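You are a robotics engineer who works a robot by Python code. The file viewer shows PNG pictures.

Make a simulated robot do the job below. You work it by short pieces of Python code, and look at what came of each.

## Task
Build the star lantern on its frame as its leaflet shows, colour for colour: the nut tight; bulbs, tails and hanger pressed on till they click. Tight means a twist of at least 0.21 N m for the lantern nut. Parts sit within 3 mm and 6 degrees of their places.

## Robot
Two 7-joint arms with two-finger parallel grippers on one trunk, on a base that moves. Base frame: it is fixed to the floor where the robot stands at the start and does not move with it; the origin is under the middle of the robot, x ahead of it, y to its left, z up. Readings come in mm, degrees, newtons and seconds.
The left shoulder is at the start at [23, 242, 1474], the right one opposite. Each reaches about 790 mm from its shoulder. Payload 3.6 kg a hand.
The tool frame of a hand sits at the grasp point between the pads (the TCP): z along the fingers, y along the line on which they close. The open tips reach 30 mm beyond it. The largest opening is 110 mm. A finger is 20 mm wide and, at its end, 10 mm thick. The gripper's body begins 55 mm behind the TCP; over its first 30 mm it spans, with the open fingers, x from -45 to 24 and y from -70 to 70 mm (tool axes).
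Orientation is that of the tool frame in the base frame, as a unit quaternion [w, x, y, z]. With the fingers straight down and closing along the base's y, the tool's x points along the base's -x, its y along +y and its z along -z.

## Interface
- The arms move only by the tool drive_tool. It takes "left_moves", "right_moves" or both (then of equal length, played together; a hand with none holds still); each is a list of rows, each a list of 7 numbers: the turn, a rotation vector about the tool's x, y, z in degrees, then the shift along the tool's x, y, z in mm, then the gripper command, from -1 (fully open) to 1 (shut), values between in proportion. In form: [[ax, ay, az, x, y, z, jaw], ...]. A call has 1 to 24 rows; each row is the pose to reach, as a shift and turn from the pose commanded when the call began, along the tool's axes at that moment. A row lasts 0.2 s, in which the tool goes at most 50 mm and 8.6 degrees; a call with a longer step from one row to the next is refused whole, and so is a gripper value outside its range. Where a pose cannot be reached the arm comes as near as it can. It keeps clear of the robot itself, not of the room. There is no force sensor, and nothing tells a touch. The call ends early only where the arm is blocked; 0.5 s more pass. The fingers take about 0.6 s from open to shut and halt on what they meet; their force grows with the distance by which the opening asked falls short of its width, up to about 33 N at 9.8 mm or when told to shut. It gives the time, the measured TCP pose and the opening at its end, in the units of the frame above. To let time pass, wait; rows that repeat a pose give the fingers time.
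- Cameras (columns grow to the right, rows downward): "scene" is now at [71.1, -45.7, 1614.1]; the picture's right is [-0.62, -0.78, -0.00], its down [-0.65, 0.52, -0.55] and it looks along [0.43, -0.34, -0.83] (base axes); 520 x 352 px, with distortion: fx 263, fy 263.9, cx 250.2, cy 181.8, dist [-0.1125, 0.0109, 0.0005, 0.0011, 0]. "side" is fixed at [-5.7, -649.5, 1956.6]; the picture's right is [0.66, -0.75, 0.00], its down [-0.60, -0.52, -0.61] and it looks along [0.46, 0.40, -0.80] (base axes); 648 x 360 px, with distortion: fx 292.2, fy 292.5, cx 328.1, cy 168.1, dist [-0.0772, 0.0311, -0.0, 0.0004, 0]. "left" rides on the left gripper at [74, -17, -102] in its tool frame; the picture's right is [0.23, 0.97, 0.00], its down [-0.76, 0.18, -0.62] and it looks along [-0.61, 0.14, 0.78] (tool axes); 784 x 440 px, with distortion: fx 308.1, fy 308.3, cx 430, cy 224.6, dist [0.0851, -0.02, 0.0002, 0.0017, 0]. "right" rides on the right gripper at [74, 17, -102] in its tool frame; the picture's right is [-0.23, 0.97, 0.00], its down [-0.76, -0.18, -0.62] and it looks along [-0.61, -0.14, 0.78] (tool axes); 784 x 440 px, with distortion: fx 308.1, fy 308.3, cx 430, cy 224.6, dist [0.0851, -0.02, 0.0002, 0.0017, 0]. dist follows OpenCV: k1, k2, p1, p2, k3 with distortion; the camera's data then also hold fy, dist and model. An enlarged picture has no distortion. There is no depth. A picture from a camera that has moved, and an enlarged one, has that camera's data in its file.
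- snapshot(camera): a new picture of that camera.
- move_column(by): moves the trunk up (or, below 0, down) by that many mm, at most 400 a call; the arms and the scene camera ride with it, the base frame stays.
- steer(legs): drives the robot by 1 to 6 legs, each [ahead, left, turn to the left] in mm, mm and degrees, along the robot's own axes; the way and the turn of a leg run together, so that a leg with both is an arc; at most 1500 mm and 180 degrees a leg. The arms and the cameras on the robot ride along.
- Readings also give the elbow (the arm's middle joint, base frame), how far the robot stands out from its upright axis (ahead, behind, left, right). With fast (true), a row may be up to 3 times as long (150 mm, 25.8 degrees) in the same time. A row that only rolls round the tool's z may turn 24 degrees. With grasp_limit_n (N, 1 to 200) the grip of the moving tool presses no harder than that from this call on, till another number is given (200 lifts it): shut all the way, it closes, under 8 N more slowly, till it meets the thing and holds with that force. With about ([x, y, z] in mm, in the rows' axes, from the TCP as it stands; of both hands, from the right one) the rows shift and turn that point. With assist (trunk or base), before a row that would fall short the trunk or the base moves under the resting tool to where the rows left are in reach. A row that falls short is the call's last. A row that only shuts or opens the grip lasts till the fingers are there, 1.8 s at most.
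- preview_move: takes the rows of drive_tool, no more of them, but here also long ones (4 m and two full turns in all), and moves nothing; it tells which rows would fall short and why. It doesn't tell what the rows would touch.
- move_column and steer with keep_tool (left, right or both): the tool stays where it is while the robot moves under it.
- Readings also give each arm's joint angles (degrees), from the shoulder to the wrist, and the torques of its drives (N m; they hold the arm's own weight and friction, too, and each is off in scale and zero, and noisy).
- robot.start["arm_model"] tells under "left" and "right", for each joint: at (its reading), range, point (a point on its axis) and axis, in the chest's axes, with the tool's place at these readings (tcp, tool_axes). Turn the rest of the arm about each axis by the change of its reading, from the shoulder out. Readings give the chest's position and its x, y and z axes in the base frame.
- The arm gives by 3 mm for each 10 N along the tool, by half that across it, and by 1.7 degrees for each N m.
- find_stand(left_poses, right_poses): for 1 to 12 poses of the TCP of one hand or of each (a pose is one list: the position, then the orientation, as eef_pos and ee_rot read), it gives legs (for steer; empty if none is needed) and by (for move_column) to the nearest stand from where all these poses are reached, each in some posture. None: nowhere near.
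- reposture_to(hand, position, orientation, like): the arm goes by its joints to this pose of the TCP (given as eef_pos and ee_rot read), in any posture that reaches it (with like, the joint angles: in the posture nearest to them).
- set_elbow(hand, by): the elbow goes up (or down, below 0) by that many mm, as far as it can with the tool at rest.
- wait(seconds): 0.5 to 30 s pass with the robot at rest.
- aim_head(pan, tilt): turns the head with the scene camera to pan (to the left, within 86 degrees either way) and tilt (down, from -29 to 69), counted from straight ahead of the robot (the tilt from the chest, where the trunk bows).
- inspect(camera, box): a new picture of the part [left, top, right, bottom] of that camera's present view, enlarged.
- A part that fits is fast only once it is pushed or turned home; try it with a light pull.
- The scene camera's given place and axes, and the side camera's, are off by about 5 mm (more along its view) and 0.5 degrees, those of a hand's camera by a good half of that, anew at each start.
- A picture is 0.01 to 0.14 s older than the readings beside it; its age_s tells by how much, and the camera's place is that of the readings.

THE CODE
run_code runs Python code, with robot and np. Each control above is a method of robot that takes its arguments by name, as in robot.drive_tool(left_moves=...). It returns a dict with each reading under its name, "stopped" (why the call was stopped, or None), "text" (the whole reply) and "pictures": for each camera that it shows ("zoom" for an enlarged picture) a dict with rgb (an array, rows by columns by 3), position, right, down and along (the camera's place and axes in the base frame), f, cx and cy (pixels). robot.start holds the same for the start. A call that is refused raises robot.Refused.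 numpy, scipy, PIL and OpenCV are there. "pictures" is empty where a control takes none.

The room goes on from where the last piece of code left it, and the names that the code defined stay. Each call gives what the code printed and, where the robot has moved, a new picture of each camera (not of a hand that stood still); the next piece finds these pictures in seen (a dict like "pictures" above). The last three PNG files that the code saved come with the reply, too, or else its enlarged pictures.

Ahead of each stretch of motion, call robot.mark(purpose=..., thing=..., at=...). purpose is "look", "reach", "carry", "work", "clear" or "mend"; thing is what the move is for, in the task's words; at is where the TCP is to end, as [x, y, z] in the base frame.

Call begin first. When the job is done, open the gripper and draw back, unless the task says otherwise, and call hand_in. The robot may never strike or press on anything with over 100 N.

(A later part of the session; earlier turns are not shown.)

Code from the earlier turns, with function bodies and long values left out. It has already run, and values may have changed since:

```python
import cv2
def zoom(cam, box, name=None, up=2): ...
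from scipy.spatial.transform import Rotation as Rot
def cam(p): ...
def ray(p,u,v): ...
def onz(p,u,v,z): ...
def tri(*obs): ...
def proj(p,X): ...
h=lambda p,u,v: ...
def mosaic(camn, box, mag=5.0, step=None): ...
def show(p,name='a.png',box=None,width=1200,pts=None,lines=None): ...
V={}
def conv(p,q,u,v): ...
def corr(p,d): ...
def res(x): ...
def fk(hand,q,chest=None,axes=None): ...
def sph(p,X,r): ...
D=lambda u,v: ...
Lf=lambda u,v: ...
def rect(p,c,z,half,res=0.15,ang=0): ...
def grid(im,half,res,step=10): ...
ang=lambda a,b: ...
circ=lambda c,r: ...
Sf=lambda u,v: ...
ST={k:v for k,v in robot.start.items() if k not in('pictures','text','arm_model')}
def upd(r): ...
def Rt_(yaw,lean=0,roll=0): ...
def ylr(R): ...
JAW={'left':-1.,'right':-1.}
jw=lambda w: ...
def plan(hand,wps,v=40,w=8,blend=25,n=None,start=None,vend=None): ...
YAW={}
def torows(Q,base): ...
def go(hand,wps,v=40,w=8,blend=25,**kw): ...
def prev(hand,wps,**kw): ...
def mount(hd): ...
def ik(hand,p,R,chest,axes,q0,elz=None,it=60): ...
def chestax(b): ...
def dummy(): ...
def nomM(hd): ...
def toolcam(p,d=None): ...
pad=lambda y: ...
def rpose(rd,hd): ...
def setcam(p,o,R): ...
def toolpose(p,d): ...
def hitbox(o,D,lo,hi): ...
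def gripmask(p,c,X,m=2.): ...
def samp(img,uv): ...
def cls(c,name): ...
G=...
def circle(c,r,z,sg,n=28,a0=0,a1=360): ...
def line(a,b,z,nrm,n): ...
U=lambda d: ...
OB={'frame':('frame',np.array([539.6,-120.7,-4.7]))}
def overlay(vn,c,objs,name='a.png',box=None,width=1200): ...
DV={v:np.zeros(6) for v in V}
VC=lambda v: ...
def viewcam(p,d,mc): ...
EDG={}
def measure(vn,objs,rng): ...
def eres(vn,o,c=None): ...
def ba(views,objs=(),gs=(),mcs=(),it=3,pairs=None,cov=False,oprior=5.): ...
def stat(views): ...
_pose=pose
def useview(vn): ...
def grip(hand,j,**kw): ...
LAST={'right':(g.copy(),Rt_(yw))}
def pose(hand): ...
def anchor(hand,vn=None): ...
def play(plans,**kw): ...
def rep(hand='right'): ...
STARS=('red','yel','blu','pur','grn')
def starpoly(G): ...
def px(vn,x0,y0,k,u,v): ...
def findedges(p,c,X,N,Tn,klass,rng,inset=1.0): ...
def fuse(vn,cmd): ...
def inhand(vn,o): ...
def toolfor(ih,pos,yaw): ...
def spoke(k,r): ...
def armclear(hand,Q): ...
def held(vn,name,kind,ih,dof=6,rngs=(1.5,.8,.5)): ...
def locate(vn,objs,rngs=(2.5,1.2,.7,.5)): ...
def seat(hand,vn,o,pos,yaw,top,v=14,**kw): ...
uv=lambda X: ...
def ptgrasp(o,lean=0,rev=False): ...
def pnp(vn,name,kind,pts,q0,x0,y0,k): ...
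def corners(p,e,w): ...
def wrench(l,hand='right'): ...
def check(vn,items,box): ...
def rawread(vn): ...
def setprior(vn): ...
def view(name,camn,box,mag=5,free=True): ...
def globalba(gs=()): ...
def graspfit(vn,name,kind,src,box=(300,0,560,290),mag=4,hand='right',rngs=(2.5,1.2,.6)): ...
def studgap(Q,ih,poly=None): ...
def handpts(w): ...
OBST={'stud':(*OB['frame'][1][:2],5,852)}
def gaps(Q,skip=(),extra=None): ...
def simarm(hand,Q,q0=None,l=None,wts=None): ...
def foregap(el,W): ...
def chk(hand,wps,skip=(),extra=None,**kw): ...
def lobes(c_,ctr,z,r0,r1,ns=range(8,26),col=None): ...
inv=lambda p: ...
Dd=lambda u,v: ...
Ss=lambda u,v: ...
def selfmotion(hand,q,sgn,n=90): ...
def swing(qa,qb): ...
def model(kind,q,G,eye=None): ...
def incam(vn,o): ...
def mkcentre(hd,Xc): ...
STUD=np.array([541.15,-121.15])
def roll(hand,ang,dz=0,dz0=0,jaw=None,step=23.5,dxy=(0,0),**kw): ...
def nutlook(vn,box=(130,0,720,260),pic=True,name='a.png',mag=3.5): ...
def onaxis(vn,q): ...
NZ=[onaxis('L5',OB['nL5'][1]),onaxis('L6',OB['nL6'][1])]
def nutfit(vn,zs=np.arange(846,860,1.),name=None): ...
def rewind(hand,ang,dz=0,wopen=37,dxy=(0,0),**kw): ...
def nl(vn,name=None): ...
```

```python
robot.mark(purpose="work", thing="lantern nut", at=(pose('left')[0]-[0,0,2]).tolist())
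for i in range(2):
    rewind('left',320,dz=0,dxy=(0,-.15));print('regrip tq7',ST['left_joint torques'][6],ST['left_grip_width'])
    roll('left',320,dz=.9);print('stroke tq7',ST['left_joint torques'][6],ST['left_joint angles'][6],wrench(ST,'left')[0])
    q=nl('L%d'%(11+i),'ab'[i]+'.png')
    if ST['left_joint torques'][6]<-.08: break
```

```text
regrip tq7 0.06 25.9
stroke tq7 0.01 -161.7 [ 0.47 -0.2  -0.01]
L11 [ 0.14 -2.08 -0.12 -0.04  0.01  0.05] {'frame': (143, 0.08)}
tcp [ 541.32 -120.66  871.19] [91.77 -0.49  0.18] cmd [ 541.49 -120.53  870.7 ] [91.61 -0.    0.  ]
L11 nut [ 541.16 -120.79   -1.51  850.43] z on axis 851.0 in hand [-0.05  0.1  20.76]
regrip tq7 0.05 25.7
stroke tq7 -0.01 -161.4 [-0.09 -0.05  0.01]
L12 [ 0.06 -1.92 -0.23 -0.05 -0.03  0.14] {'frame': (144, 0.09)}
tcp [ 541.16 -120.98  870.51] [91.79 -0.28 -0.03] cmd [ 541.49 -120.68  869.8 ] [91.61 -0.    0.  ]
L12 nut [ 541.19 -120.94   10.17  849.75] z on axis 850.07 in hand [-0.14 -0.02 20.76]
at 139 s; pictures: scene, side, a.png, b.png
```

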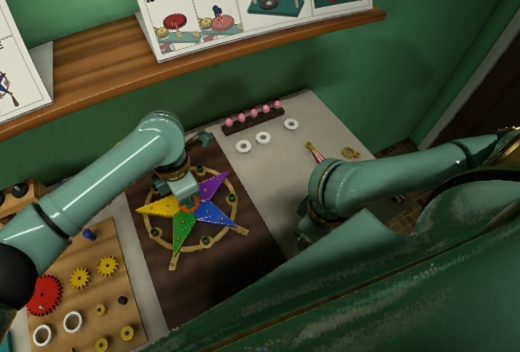

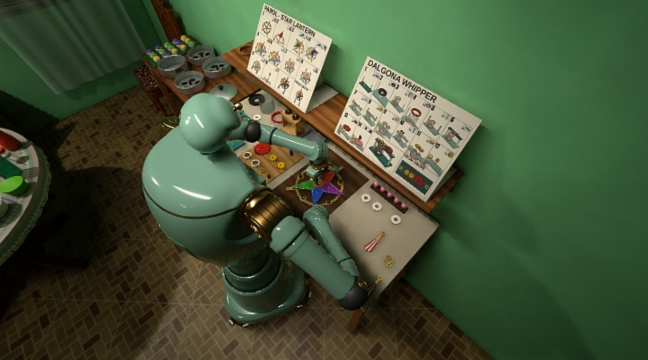

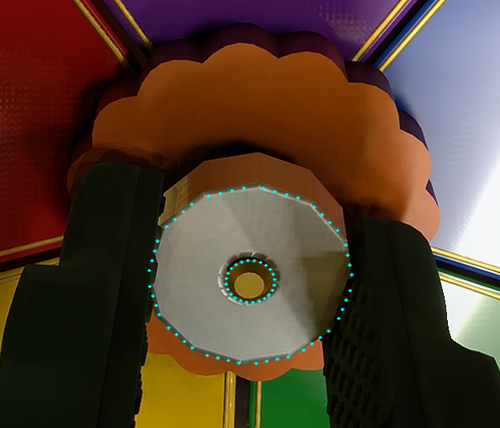

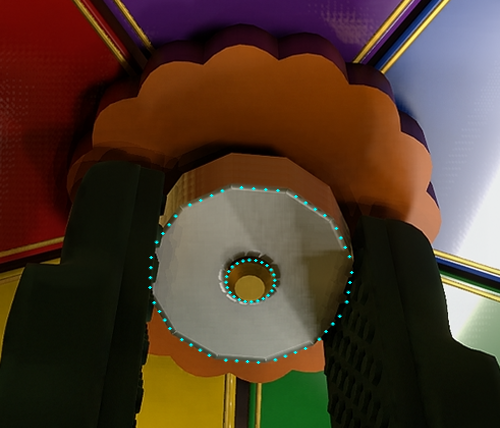

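```python
robot.mark(purpose="work", thing="lantern nut", at=(pose('left')[0]-[0,0,1.5]).tolist())
for i in range(2):
    rewind('left',320,dz=0);print('regrip tq7',ST['left_joint torques'][6],ST['left_grip_width'])
    roll('left',320,dz=.7);print('stroke tq7',ST['left_joint torques'][6],ST['left_joint angles'][6],ST['left_grip_width'],wrench(ST,'left')[0])
    q=nl('L%d'%(13+i),'ab'[i]+'.png')
    if ST['left_joint torques'][6]<-.08 or q[3]>849.5: break
```

```text
regrip tq7 0.0 25.6
stroke tq7 0.07 -161.4 27.2 [ 0.33 -0.05 -0.07]
L13 [-0.02 -1.69 -0.26 -0.04 -0.03  0.1 ] {'frame': (141, 0.09)}
tcp [ 541.29 -121.05  870.26] [91.88 -0.08  0.21] cmd [ 541.49 -120.68  869.1 ] [91.61 -0.    0.  ]
L13 nut [ 541.25 -120.96   19.08  849.3 ] z on axis 849.55 in hand [-0.11 -0.04 20.96]
regrip tq7 0.13 27.3
stroke tq7 -0.08 -161.6 27.3 [ 0.45 -0.07  0.08]
L14 [-0.11 -1.88 -0.45 -0.05 -0.04  0.15] {'frame': (141, 0.08)}
tcp [ 541.28 -121.38  868.98] [92.06 -0.01  0.27] cmd [ 541.49 -120.68  868.4 ] [91.61 -0.    0.  ]
L14 nut [ 541.23 -121.18   18.24  849.63] z on axis 849.54 in hand [-0.2  -0.05 19.35]
at 157 s; pictures: scene, side, a.png, b.png
```

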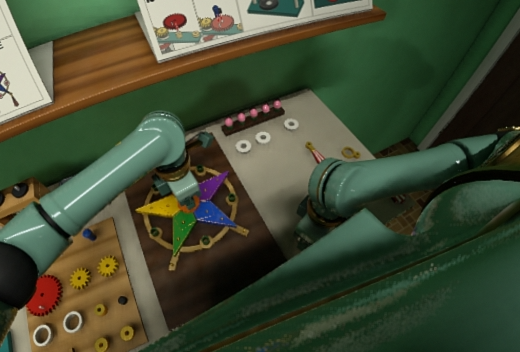

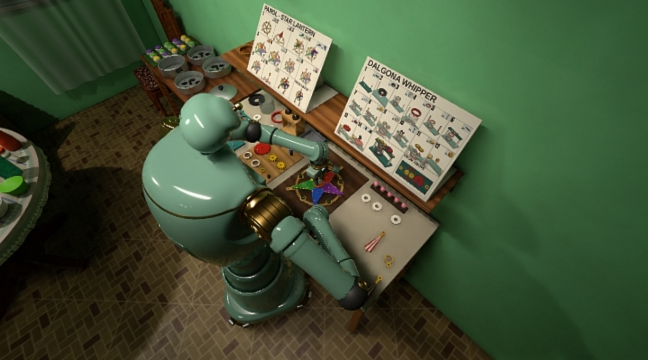

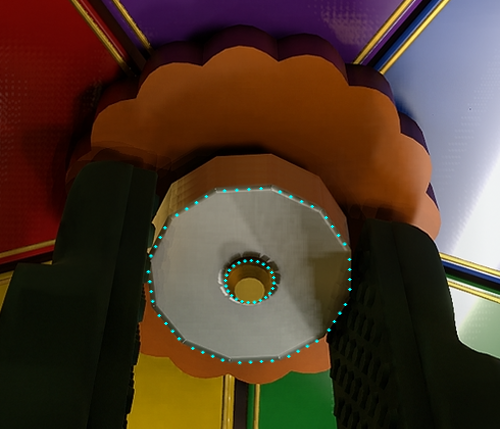

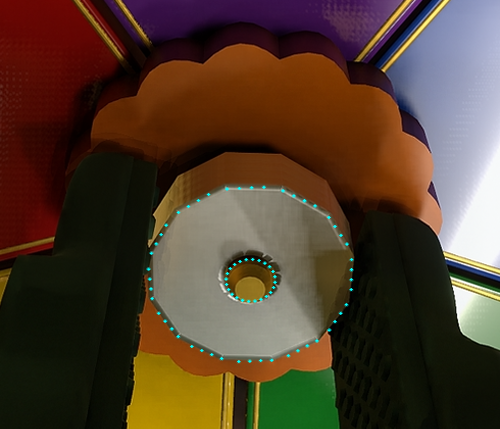

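```python
PARTS=[('redF','red',0),('yelF','yel',1),('grnF','grn',2),('bluF','blu',3),('purF','pur',4)]
def fitparts(vns):
    for nm,kind,kk in PARTS:
        c,yk=spoke(kk,50);ref=np.r_[c,yk,G['zf']+12,0,0];OB[nm]=(kind,ref.copy())
        for rng in(1.5,.8,.5):
            for vn in vns: measure(vn,[nm],rng)
            prs=[(vn,nm) for vn in vns if (vn,nm) in EDG]
            if prs: ba([],[nm],pairs=prs,oprior=1.)
        print(nm,OB[nm][1]-ref,sum(int(EDG[p][3].sum()) for p in prs))
    f=OB['frame'][1];OB['oraF']=('ora',np.r_[f[:2],f[2],836.5,0,0])
    for rng in(1.5,.8,.5):
        for vn in vns: measure(vn,['oraF'],rng)
        ba([],['oraF'],pairs=[(vn,'oraF') for vn in vns if (vn,'oraF') in EDG],oprior=1.)
    print('disc',OB['oraF'][1])
view('S9','scene',[135,150,255,275],6);locate('S9',['frame'])
view('D3','side',[285,155,355,220],6);locate('D3',['frame'])
fitparts(['L14','S9','D3']);print('before');fitparts(['L4','L6','S8'])
c_=proj(VC('S9'),[*STUD,840])[0];show(V['S9'],'a.png',[c_[0]-130,c_[1]-130,c_[0]+130,c_[1]+110],800)
c_=proj(VC('D3'),[*STUD,840])[0];show(V['D3'],'b.png',[c_[0]-90,c_[1]-90,c_[0]+90,c_[1]+80],700)
```

```text
S9 [ 1.14 -0.43  0.37 -0.02 -0.03 -0.09] {'frame': (471, 0.08)}
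D3 [ 0.03  0.02 -0.05 -0.01  0.01 -0.04] {'frame': (387, 0.21)}
redF [ 0.37  0.47 -0.12 -0.52 -0.28  0.32] 183
yelF [ 0.21  0.12 -0.05  0.33 -0.08 -2.45] 106
grnF [-0.35 -0.03 -0.04  0.25 -0.78  0.96] 202
bluF [ 0.43  0.28  0.24  0.14 -0.12  0.39] 334
purF [-0.22  0.63 -0.06  0.17  0.09  0.18] 310
disc [ 540.86 -120.95   -3.87  835.8     0.02    0.14]
before
redF [-0.37  0.21 -0.18  0.75  0.11 -0.34] 305
yelF [-0.08  0.38  0.3   0.28 -0.33 -2.74] 148
grnF [ 0.07 -0.77 -0.05  0.31  0.2   0.52] 252
bluF [-0.08  0.53  0.26  0.07  0.09  0.07] 347
purF [ 0.23  0.55  0.05 -0.05  0.26  0.12] 298
disc [ 541.16 -121.83   -3.88  836.24   -0.35   -0.1 ]
at 157 s; pictures: a.png, b.png
```

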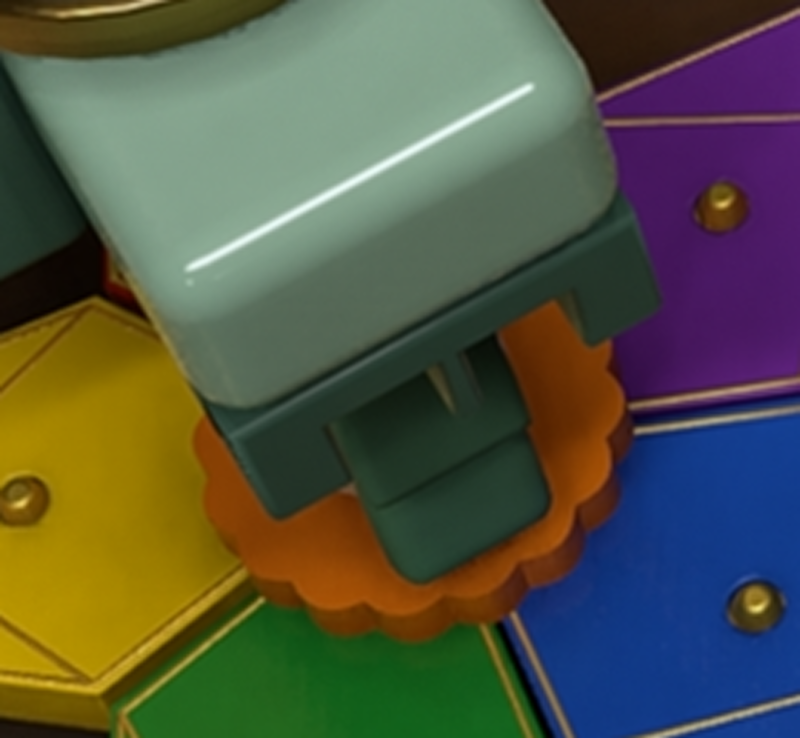

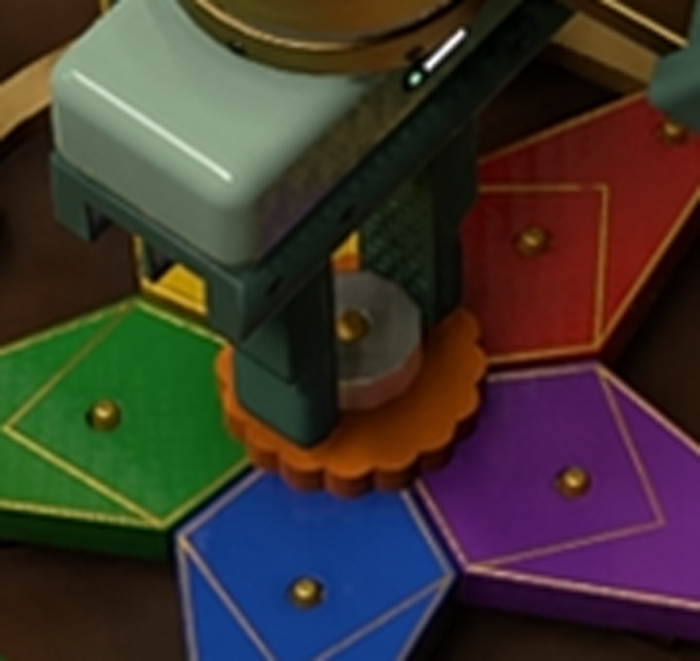

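```python
def nutside(vn,on,name):
    q=OB[on][1];c=VC(vn);eye=cam(c)[0];d=eye[:2]-q[:2];a0=np.degrees(np.arctan2(d[1],d[0]));kk=round((a0-q[2])/30);out=[]
    for k_ in(kk-1,kk,kk+1):
        n=U(q[2]+30*k_);t=U(q[2]+30*k_+90);zz=np.arange(3,-18,-.05)
        X=np.array([[np.r_[q[:2]+13.5*n+s_*t,q[3]+z] for s_ in np.linspace(-2,2,9)] for z in zz])
        I=np.sqrt(samp(V[vn]['rgb'].astype(np.float32),proj(c,X.reshape(-1,3)).reshape(len(zz),9,2)).mean(1));gq=np.linalg.norm(I[8:]-I[:-8],axis=1);zc=zz[4:-4]
        m=zc<-8;out.append(round(q[3]+zc[m][gq[m].argmax()],2))
    print(vn,'top',round(q[3],2),'bottom',out)
nutside('L1','nut',None) if 0 else None
OB['n1']=('nut',np.r_[OB['nut'][1][:3],812.5]);
for rng in(.8,.5): measure('L1',['n1'],rng);ba([],['n1'],pairs=[('L1','n1')],oprior=.5)
nutside('L1','n1',None)
for vn in('L8','L11','L12','L13','L14'): nutside(vn,'n'+vn,None)
view('L15','left',[385,110,485,215],6);show(V['L15'],'a.png',width=700)
```

```text
L1 top 812.18 bottom [np.float64(802.83), np.float64(803.28), np.float64(803.48)]
L8 top 851.32 bottom [np.float64(840.82), np.float64(840.97), np.float64(841.07)]
L11 top 850.43 bottom [np.float64(840.43), np.float64(840.13), np.float64(839.68)]
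L12 top 849.75 bottom [np.float64(840.0), np.float64(839.85), np.float64(839.7)]
L13 top 849.3 bottom [np.float64(839.4), np.float64(839.3), np.float64(839.15)]
L14 top 849.63 bottom [np.float64(839.58), np.float64(839.33), np.float64(839.18)]
at 157 s; pictures: a.png
```

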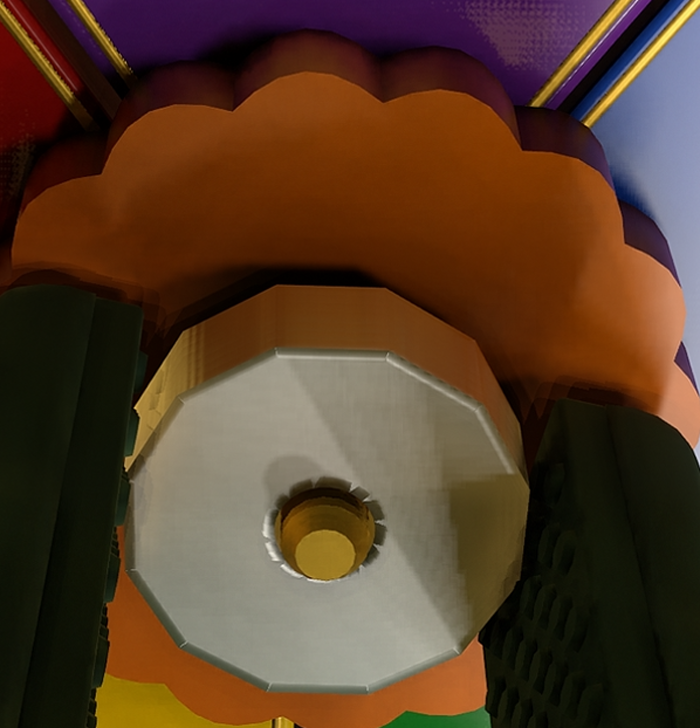

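```python
robot.mark(purpose="work", thing="lantern nut", at=pose('left')[0].tolist())
rewind('left',25,dz=0,dxy=(-.2,-.3),grasp_limit_n=24);print('regrip',ST['left_joint torques'][6],ST['left_grip_width'],ST['left_joint angles'][6])
for i in range(5):
    roll('left',2.5);tq=ST['left_joint torques'][6];print(i,'tq7',tq,'w',ST['left_grip_width'],'j7',ST['left_joint angles'][6],'lag',round(ylr(_pose('left')[1])[0]-ylr(pose('left')[1])[0],2))
    if tq<-.3: break
nl('L16','a.png')
```

```text
regrip 0.1 25.9 -136.6
0 tq7 0.17 w 25.6 j7 -139.4 lag 0.13
1 tq7 -0.08 w 25.3 j7 -141.5 lag 0.57
2 tq7 -0.25 w 25.3 j7 -143.7 lag 0.84
3 tq7 -0.31 w 25.2 j7 -146.3 lag 0.8
L16 [ 0.32 -1.74 -0.13 -0.03 -0.02  0.14] {'frame': (161, 0.07)}
tcp [ 541.62 -122.2   868.89] [107.5   -0.03   0.35] cmd [ 541.29 -120.98  868.4 ] [106.61  -0.     0.  ]
L16 nut [ 540.95 -120.65   10.27  848.77] z on axis 849.61 in hand [-1.69  0.05 20.12]
at 161 s; pictures: scene, left, side, a.png
```

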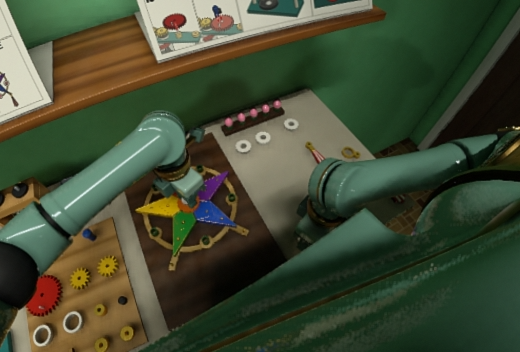

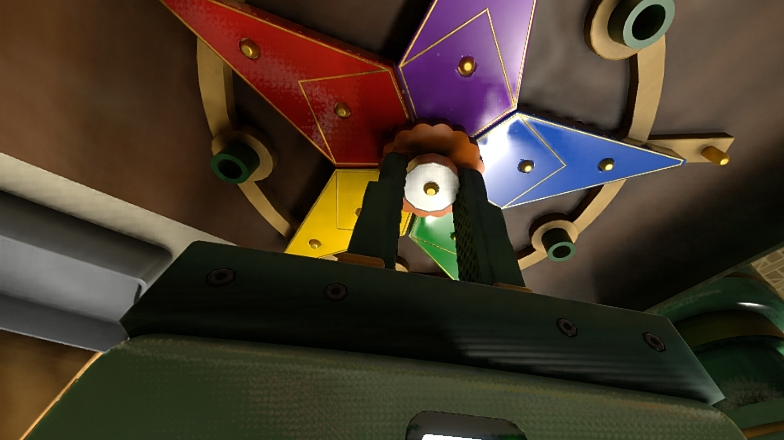

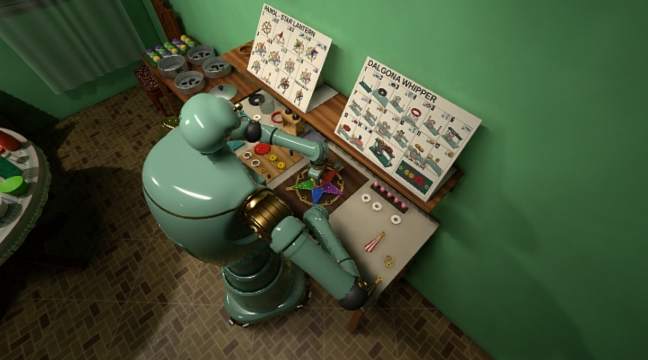

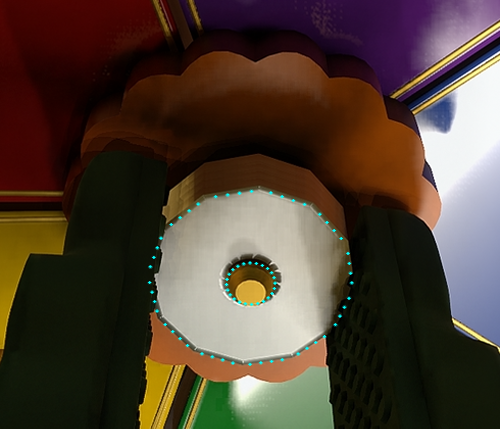

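```python
p0=pose('left')[0];print(YAW)
robot.mark(purpose="clear", thing="lantern nut", at=(p0+[0,0,25]).tolist())
grip('left',jw(38))
def rosgrasp(o,yaw,lean=0,low=2.2):
    L=np.radians(abs(lean));z=800+low+30*np.cos(L)+10*np.sin(L)
    # the line of contact passes 4 mm inside the pad's lower corner when leaning
    off=0 if lean==0 else np.sign(lean)*(30*np.sin(L)-10*np.cos(L)+6)
    return np.r_[OB[o][1][:2]-off*U(yaw),z]
yw5=OB['ros5'][1][2]-180;g5=rosgrasp('ros5',yw5,-20);print(g5)
wl=[(p0+[0,0,25],None,None),([518,-40,893],-240,jw(54)),([520,380,900],(yw5,-8),None),([600,470,890],(yw5,-20),None),(g5+[0,0,24],(yw5,-20),None)]
OBST['plate']=(600,480,22,823)
Q=chk('left',wl,blend=22,v=44)
```

```text
{'left': np.float64(-253.3927486688188), 'right': np.float64(17.586607256482168)}
[648.29 461.56 833.81]
rows 18 every row is in reach | shelf 15.5 {'stud': 14.7, 'pin': 8.2} | end q [  53.   59.  -62.   65.   88.  -62. -153.] elbow [ 310.  445. 1130.] low elbow 1087 limit margin [105.  20.  65.  30.  68.  51.  19.]
at 161 s; pictures: scene, left, side
```

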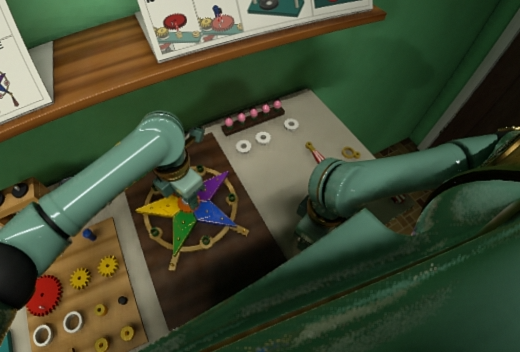

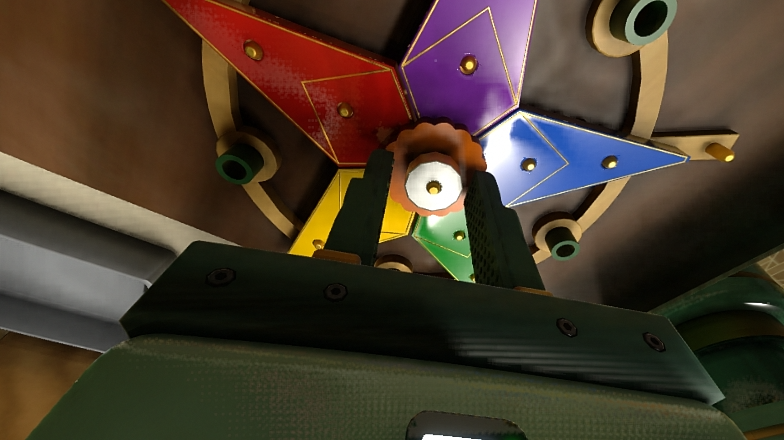

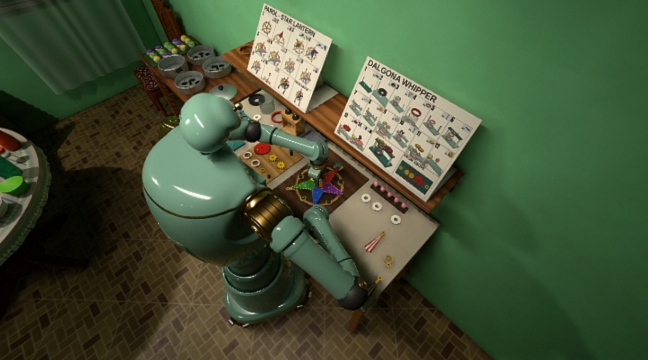

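```python
wl=[(p0+[0,0,25],None,None),([518,-40,893],-240,jw(54)),([520,380,905],(yw5,-8),None),([632,466,900],(yw5,-20),None),(g5+[0,0,24],(yw5,-20),None)]
Q=chk('left',wl,blend=22,v=44)
robot.mark(purpose="reach", thing="rosette", at=g5.tolist())
play({'left':Q});rep('left')
view('L17','left',[250,20,650,270],3.5)
locate('L17',['ros5'])
overlay('L17',VC('L17'),['ros5'],'a.png',width=800)
view('S10','scene',[135,110,370,275],5)
locate('S10',['ros1','ros2','ros3','t1','hg']);print(OB['frame'][1]);OB['frame2']=('frame',OB['frame'][1].copy())
for rng in(2,1,.6): measure('S10',['frame2'],rng);ba([],['frame2'],pairs=[('S10','frame2')])
print(OB['frame2'][1])
overlay('S10',VC('S10'),['frame2','ros1','ros2','ros3','t1','hg'],'b.png',width=1100)
```

```text
rows 18 every row is in reach | shelf 15.4 {'stud': 14.8} | end q [  52.   59.  -61.   65.   88.  -62. -153.] elbow [ 309.  445. 1129.] low elbow 1087 limit margin [105.  21.  65.  29.  68.  51.  19.]
left t 165.3 pos [645.5 464.  858.6] ylr [-174.75  -19.6     0.09] dev [-2.79  2.44  0.79] w 53.9 q [52.0, 59.2, -61.1, 66.0, 87.8, -62.3, -152.8] tq [8.99, 8.89, 5.68, 2.43, -0.1, 0.27, 0.1] elb [306.9, 445.9, 1129.4] chest z 1246.7
L17 [ 2.35  0.    0.15 -0.   -0.05  0.01] {'ros5': (92, 0.06)}
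S10 [ 0.39  0.14 -0.29 -0.   -0.   -0.  ] {'ros1': (96, 0.05), 'ros2': (96, 0.05), 'ros3': (96, 0.05), 't1': (28, 0.09), 'hg': (28, 0.14)}
[ 541.23 -121.31   -4.85]
[ 541.52 -120.92   -4.87]
at 165 s; pictures: scene, left, side, a.png, b.png
```

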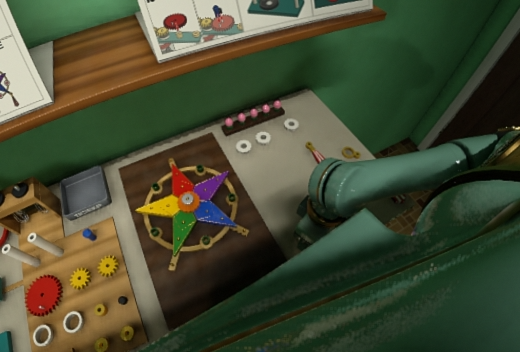

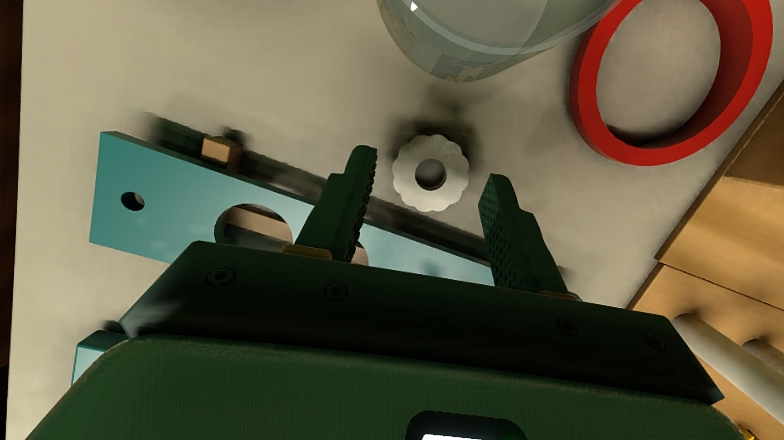

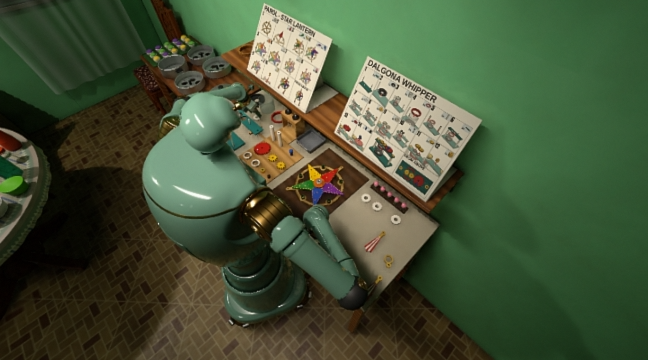

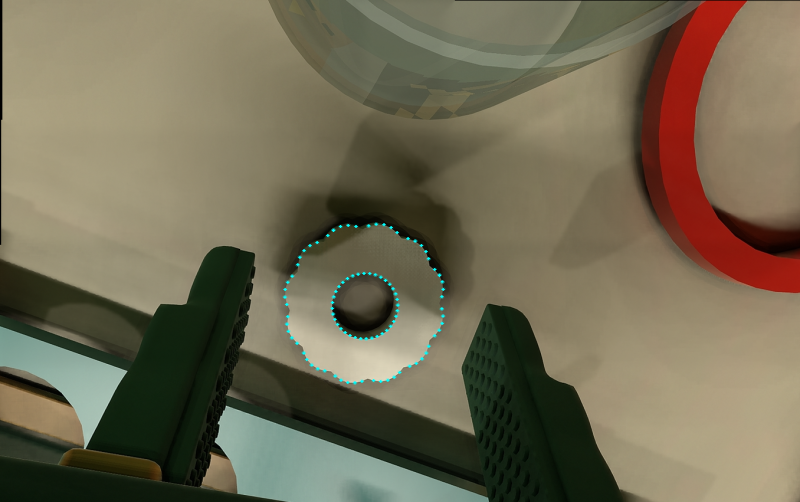

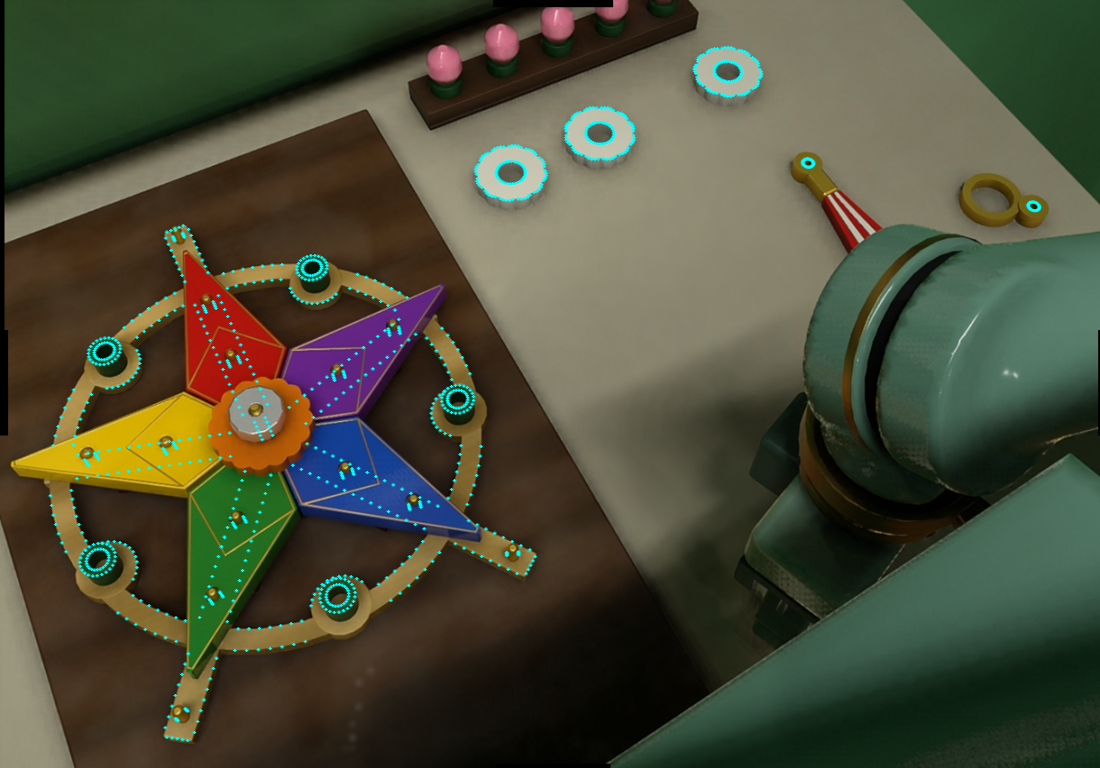

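```python
anchor('left','L17');print(pose('left')[0])
go('left',[(g5,(yw5,-20,0),jw(54))],v=25);rep('left')
grip('left',1,grasp_limit_n=14);rep('left')
ih=graspfit('L18','r18','ros','ros5',box=(350,120,520,270),mag=4,hand='left')
def sock(k): 
    f=OB['frame'][1];return f[:2]+102*U(f[2]+36+72*k)
q=OB['r18'][1];f=OB['frame'][1]
dy=(f[2]-q[2]+15)%30-15
tp,e2=toolfor(ih,[*sock(1),834+10],q[2]+dy);e2[0]+=360*round((YAW['left']-e2[0])/360);print(tp,e2)
p0=pose('left')[0]
ring_=np.array([[22*np.cos(a),22*np.sin(a),-10] for a in np.linspace(0,6.28,16)])@ih[1].T+ih[0]
wl=[(p0+[-5,0,62],None,None),([525,470,902],None,None),([515,300,895],e2[:2],None),(tp+[0,20,22],e2[:2],None),(tp+[0,0,12],e2[:2],None),(tp,e2[:2],None)]
Q=chk('left',wl,extra=ring_,blend=30,v=44)
```

```text
[647.51 463.35 858.17]
left t 166.2 pos [646.2 461.1 832.8] ylr [-175.48  -20.42   -0.12] dev [-2.09 -0.46 -1.01] w 53.9 q [50.3, 56.6, -61.1, 62.5, 86.0, -58.3, -155.8] tq [9.3, 8.93, 5.7, 2.43, -0.07, 0.23, 0.1] elb [308.8, 436.7, 1116.2] chest z 1246.7
left t 167.2 pos [646.  461.2 833.2] ylr [-175.48  -20.29   -0.12] dev [-2.29 -0.36 -0.61] w 42.9 q [50.3, 56.7, -61.1, 62.5, 86.0, -58.3, -155.7] tq [8.96, 8.6, 5.6, 1.68, 0.03, 0.21, 0.04] elb [308.8, 436.7, 1116.2] chest z 1246.7
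held at [653.62 462.92   2.97 809.34] was [655.13 462.13   4.79] in hand [-0.71 -1.22 25.71]
L18 [0. 0. 0. 0. 0. 0.] {'r18': (46, 0.12)}
[509.71 -22.77 868.36] [-183.29  -20.33   -0.1 ]
rows 18 every row is in reach | shelf 36.5 {'sock1': 13.2, 'pin': 6.6, 'plate': 12.7} | end q [  49.   18.  -78.  108.   64. -114.  -66.] elbow [ 380.  263. 1028.] low elbow 1028 limit margin [108.  41.  69.  19.  75.  47.  18.]
at 167 s; pictures: scene, left, side, a.png
```

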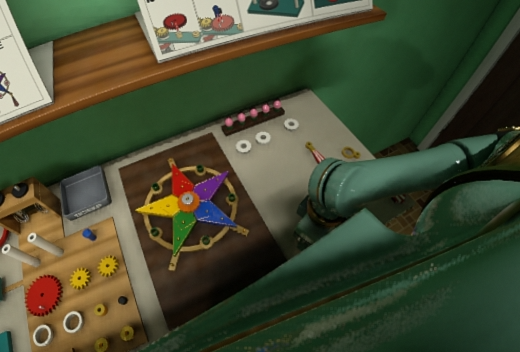

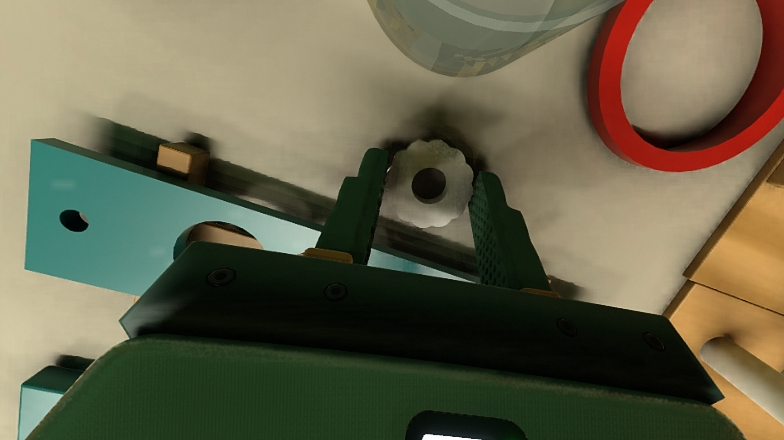

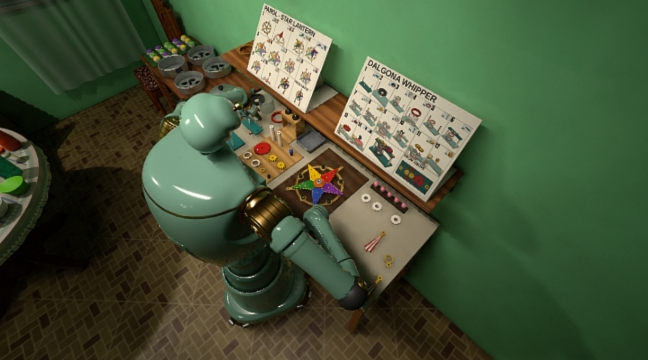

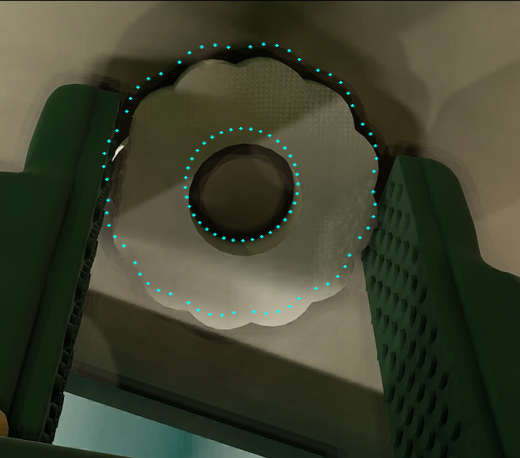

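```python
def gridfit(vn,name,span=3.,step=.3,yaws=(0,),rngs=(.6,.4),dz=(0,)):
    p=V[vn];c=VC(vn);eye=cam(c)[0]
    if 'flt' not in p: p['flt']=cv2.GaussianBlur(p['rgb'].astype(np.float32),(0,0),0.7)
    if 'sq' not in p: p['sq']=np.sqrt(cv2.GaussianBlur(p['rgb'].astype(np.float32),(0,0),1.0))
    kind,q0=OB[name];best=(-1,None);of=np.arange(-span,span+1e-6,step);O=np.array([[a,b,0] for a in of for b in of])
    for dy in yaws:
      for z in dz:
        q=q0.copy()
        if len(q)>2:q[2]+=dy
        if len(q)>3:q[3]+=z
        X,N,Tn,kl,tag,w=model(kind,q,G,eye);m=gripmask(p,c,X,1.)&(tag!='wire');X,N,w=X[m],N[m],w[m]
        A=(X[None]+O[:,None]).reshape(-1,3);Nn=np.tile(N,(len(O),1))*.22
        gr=np.linalg.norm(samp(p['sq'],proj(c,A+Nn))-samp(p['sq'],proj(c,A-Nn)),axis=1).reshape(len(O),-1)
        sc_=(np.sqrt(np.minimum(gr,2.))*w).mean(1);i=sc_.argmax()
        if sc_[i]>best[0]: q[:2]+=O[i,:2];best=(sc_[i],q)
    OB[name]=(kind,best[1])
    for rng in rngs:
        measure(vn,[name],rng)
        if (vn,name) in EDG: ba([],[name],pairs=[(vn,name)],oprior=.3)
    return OB[name][1]
_cls=cls
def cls(c,name): return np.ones(len(c),bool) if name=='wht' else _cls(c,name)
def graspfit(vn,name,kind,src,box=(300,0,560,290),mag=4,hand='right',new=True,pic='a.png'):
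    if new: view(vn,hand,list(box),mag)
    OB[name]=(kind,OB[src][1].copy());q=gridfit(vn,name,4,.3,yaws=(-4,-2,0,2,4))
    ih=inhand(vn,name);print('held at',q,'was',OB[src][1],'in hand',ih[0]);stat([vn]);overlay(vn,VC(vn),[name],pic,width=480);return ih
EDG.pop(('L18','r18'))
ih=graspfit('L18','r18','ros','ros5',hand='left',new=False)
q=OB['r18'][1];dy=(f[2]-q[2]+15)%30-15
tp,e2=toolfor(ih,[*sock(1),834+10],q[2]+dy);e2[0]+=360*round((YAW['left']-e2[0])/360);print(tp,e2)
wl=[(p0+[-5,0,72],None,None),([525,475,908],None,None),([515,300,900],e2[:2],None),(tp+[0,20,22],e2[:2],None),(tp+[0,0,12],e2[:2],None),(tp,e2[:2],None)]
Q=chk('left',wl,extra=ring_,blend=25,v=44)
o=simarm('left',Q)
print('forearm-post gap',min(min(np.hypot(np.hypot(*((a[1]+(a[2]-a[1])*s_)[:2]-OBST[n][:2])),max((a[1]+(a[2]-a[1])*s_)[2]-OBST[n][3],0))-55 for s_ in np.linspace(0,1,10) for n in('post1','tube1','tube2')) for a in o))
```

```text
held at [651.59 461.79   4.74] was [655.13 462.13   4.79] in hand [-2.44 -0.26 24.29]
L18 [0. 0. 0. 0. 0. 0.] {'r18': (77, 0.08)}
[511.88 -21.74 867.63] [-185.06  -20.33   -0.1 ]
rows 18 every row is in reach | shelf 31.6 {'sock1': 11.4, 'pin': 14.9, 'plate': 13.4} | end q [  49.   19.  -78.  108.   64. -112.  -69.] elbow [ 381.  266. 1029.] low elbow 1029 limit margin [108.  42.  69.  19.  74.  49.  18.]
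forearm-post gap 75.66119954259696
at 167 s; pictures: scene, side, a.png
```

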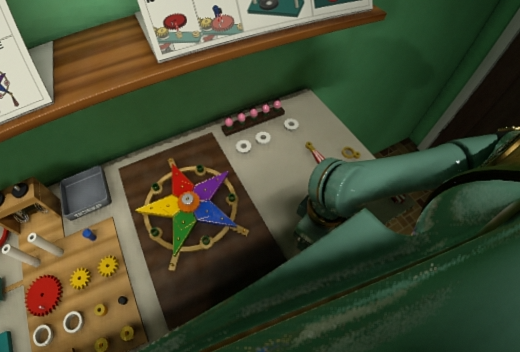

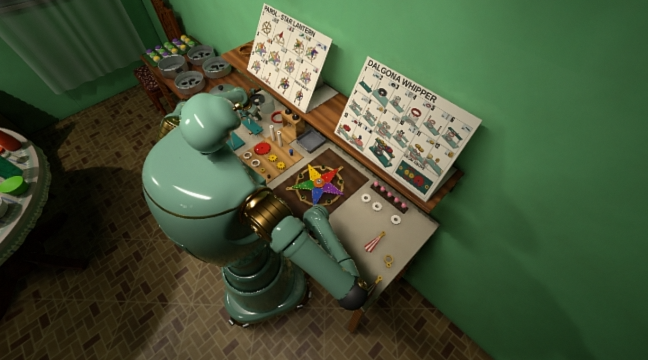

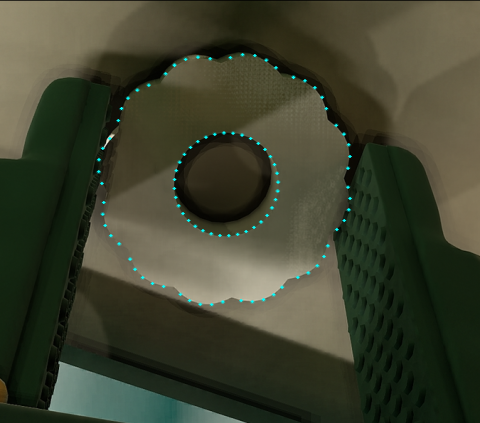

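```python
robot.mark(purpose="carry", thing="rosette", at=tp.tolist())
play({'left':Q});rep('left')
def hoverfit(vn,hand,name,kind,ih,box=(110,0,740,290),objs=('frame',),pic='a.png',span=1.2,dof=4,zoomto=None):
    view(vn,hand,list(box),3.5);locate(vn,list(objs))
    t,R=toolpose(V[vn],DV[vn]);p=t+R@ih[0];e=Rot.from_matrix(R@ih[1]).as_euler('ZYX',degrees=True)
    OB[name]=(kind,np.array([p[0],p[1],e[0],p[2],e[1],e[2]][:dof]));print('by grasp',OB[name][1])
    q=gridfit(vn,name,span,.2,yaws=(-1.5,0,1.5));print('fit',q,'in hand',inhand(vn,name)[0],int(EDG[vn,name][3].sum()),np.median(np.abs(eres(vn,name)[1])).round(2))
    if pic: overlay(vn,VC(vn),list(objs)+[name],pic,width=1000)
    return q
q=hoverfit('L19','left','r19','ros',ih);print(sock(1))
```

```text
left t 171.3 pos [508.7 -20.6 868.3] ylr [174.63 -20.53  -0.04] dev [-3.18  1.14  0.67] w 42.9 q [49.6, 19.4, -79.0, 108.6, 63.8, -112.2, -68.2] tq [8.18, -1.86, 5.16, 5.62, -0.42, -0.08, 0.02] elb [382.5, 267.6, 1030.6] chest z 1246.5
L19 [ 1.43 -0.44 -0.37  0.02 -0.02  0.09] {'frame': (67, 0.1)}
by grasp [515.91 -21.63  -5.1  843.46]
fit [515.77 -21.68  -5.13 842.86] in hand [-2.78 -0.2  24.81] 84 0.05
[518.03 -21.98]
at 171 s; pictures: scene, left, side, a.png
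```

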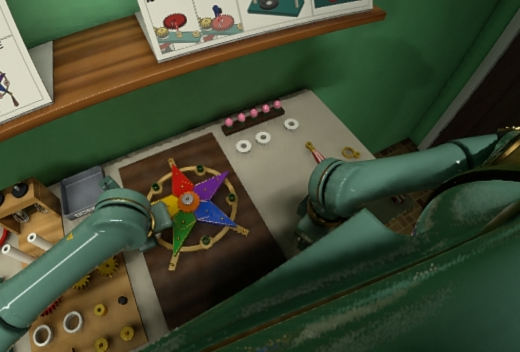

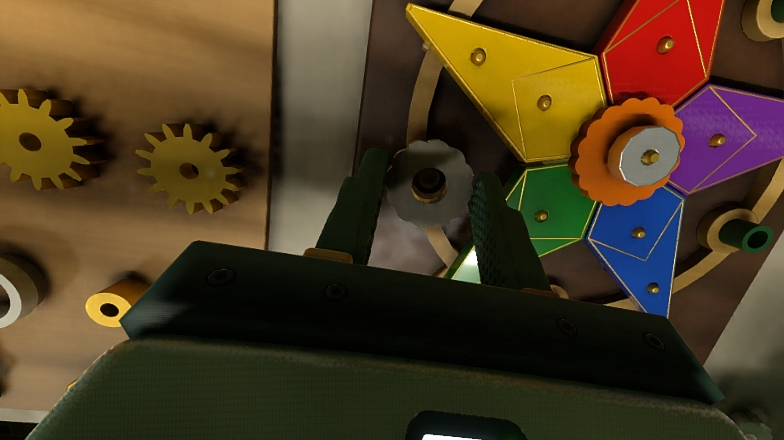

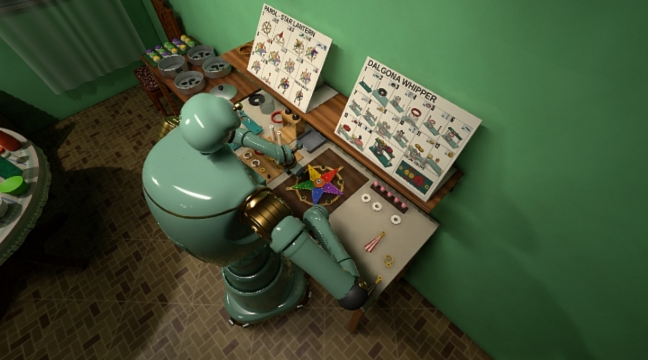

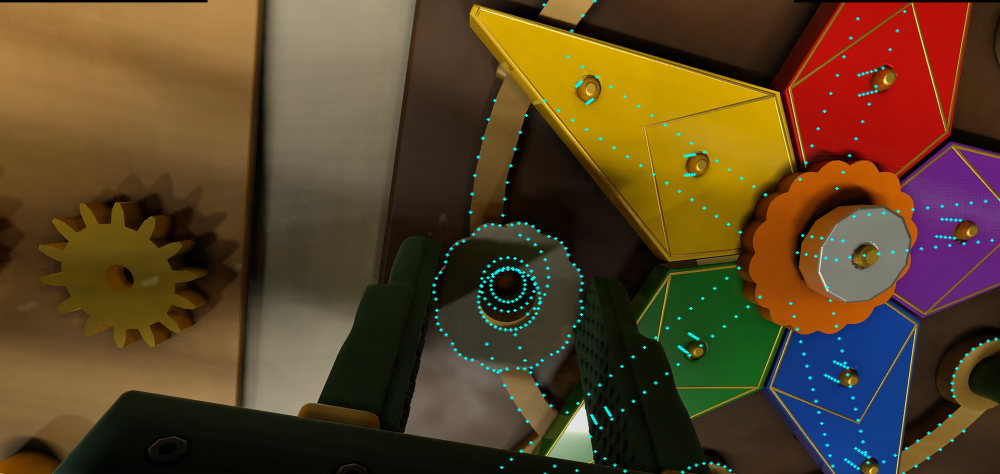

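```python
_m5=model
HIDE={'pads':set()}
def model(kind,q,G,eye=None):
    if kind=='frameB':
        out=_m5('frame',q,G,eye);X,tag=out[0],out[4];r=np.linalg.norm(X[:,:2]-q[:2],axis=1)
        m=~(((tag=='spoke')&(r<130))|np.array([t[:3]=='peg' and t[4]!='2' for t in tag]))
        return [a[m] for a in out]
    out=_m5(kind,q,G,eye)
    if kind in STARS and HIDE.get('star'):
        X,tag=out[0],out[4];out[5]=out[5]*(np.linalg.norm(X[:,:2]-OB['frame'][1][:2],axis=1)>31)*np.where(tag=='wire',1,.3 if kind!='yel' else 1)
    return out
HIDE['star']=True
OB['frameB']=('frameB',OB['frame'][1])
view('L19b','left',[110,0,784,300],3.5)
LM=['frameB','redF','yelF','grnF','bluF','purF','oraF']
vs_=['L13','L14','L16','S9','S10','D3','L19b']
DV['L19b']=DV['L19'].copy()
for rng in(1.,.6):
    for v in vs_: measure(v,LM,rng)
    ba(vs_,LM[1:],pairs=[(v,o) for v in vs_ for o in LM if (v,o) in EDG],oprior=1.)
stat(['L19b','L16'])
for o in LM: print(o,OB[o][1])
DV['L19']=DV['L19b'].copy();q=gridfit('L19','r19',1.,.2);print(q,sock(1))
view('L19c','left',[385,135,480,230],6);DV['L19c']=DV['L19'].copy()
V['L19c']['rgb']=np.clip(255*(V['L19c']['rgb']/120.)**.6,0,255).astype(np.uint8)
show(V['L19c'],'a.png',width=700,pts=proj(VC('L19c'),np.vstack([circle(sock(1),r_,830,1,24)[0] for r_ in(5.4,8.45)])))
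```

```text
L19b [ 1.95 -0.44 -0.03  0.05  0.1   0.01] {'frameB': (113, 0.09), 'redF': (83, 0.04), 'yelF': (141, 0.18), 'grnF': (50, 0.05), 'bluF': (119, 0.05), 'purF': (87, 0.02), 'oraF': (78, 0.08)}
L16 [ 0.32 -1.81 -0.1   0.02 -0.02  0.13] {'frame': (161, 0.06), 'nL16': (51, 0.07), 'frameB': (151, 0.06), 'redF': (144, 0.04), 'yelF': (28, 0.09), 'grnF': (22, 0.06), 'bluF': (108, 0.04), 'purF': (88, 0.02), 'oraF': (23, 0.05)}
frameB [ 541.23 -121.31   -4.85]
redF [ 591.23 -125.36   -4.86  828.      0.05   -0.13]
yelF [561.01 -75.09  67.1  827.93  -0.13  -3.6 ]
grnF [503.08 -88.66 138.86 827.99  -0.35   0.43]
bluF [ 498.84 -146.87  211.32  827.98    0.04    0.18]
purF [ 552.33 -169.38  283.08  828.06    0.06   -0.02]
oraF [ 540.86 -121.     -3.95  835.92   -0.08   -0.21]
[516.21 -21.67  -5.23 843.12] [518.03 -21.98]
at 171 s; pictures: a.png
```

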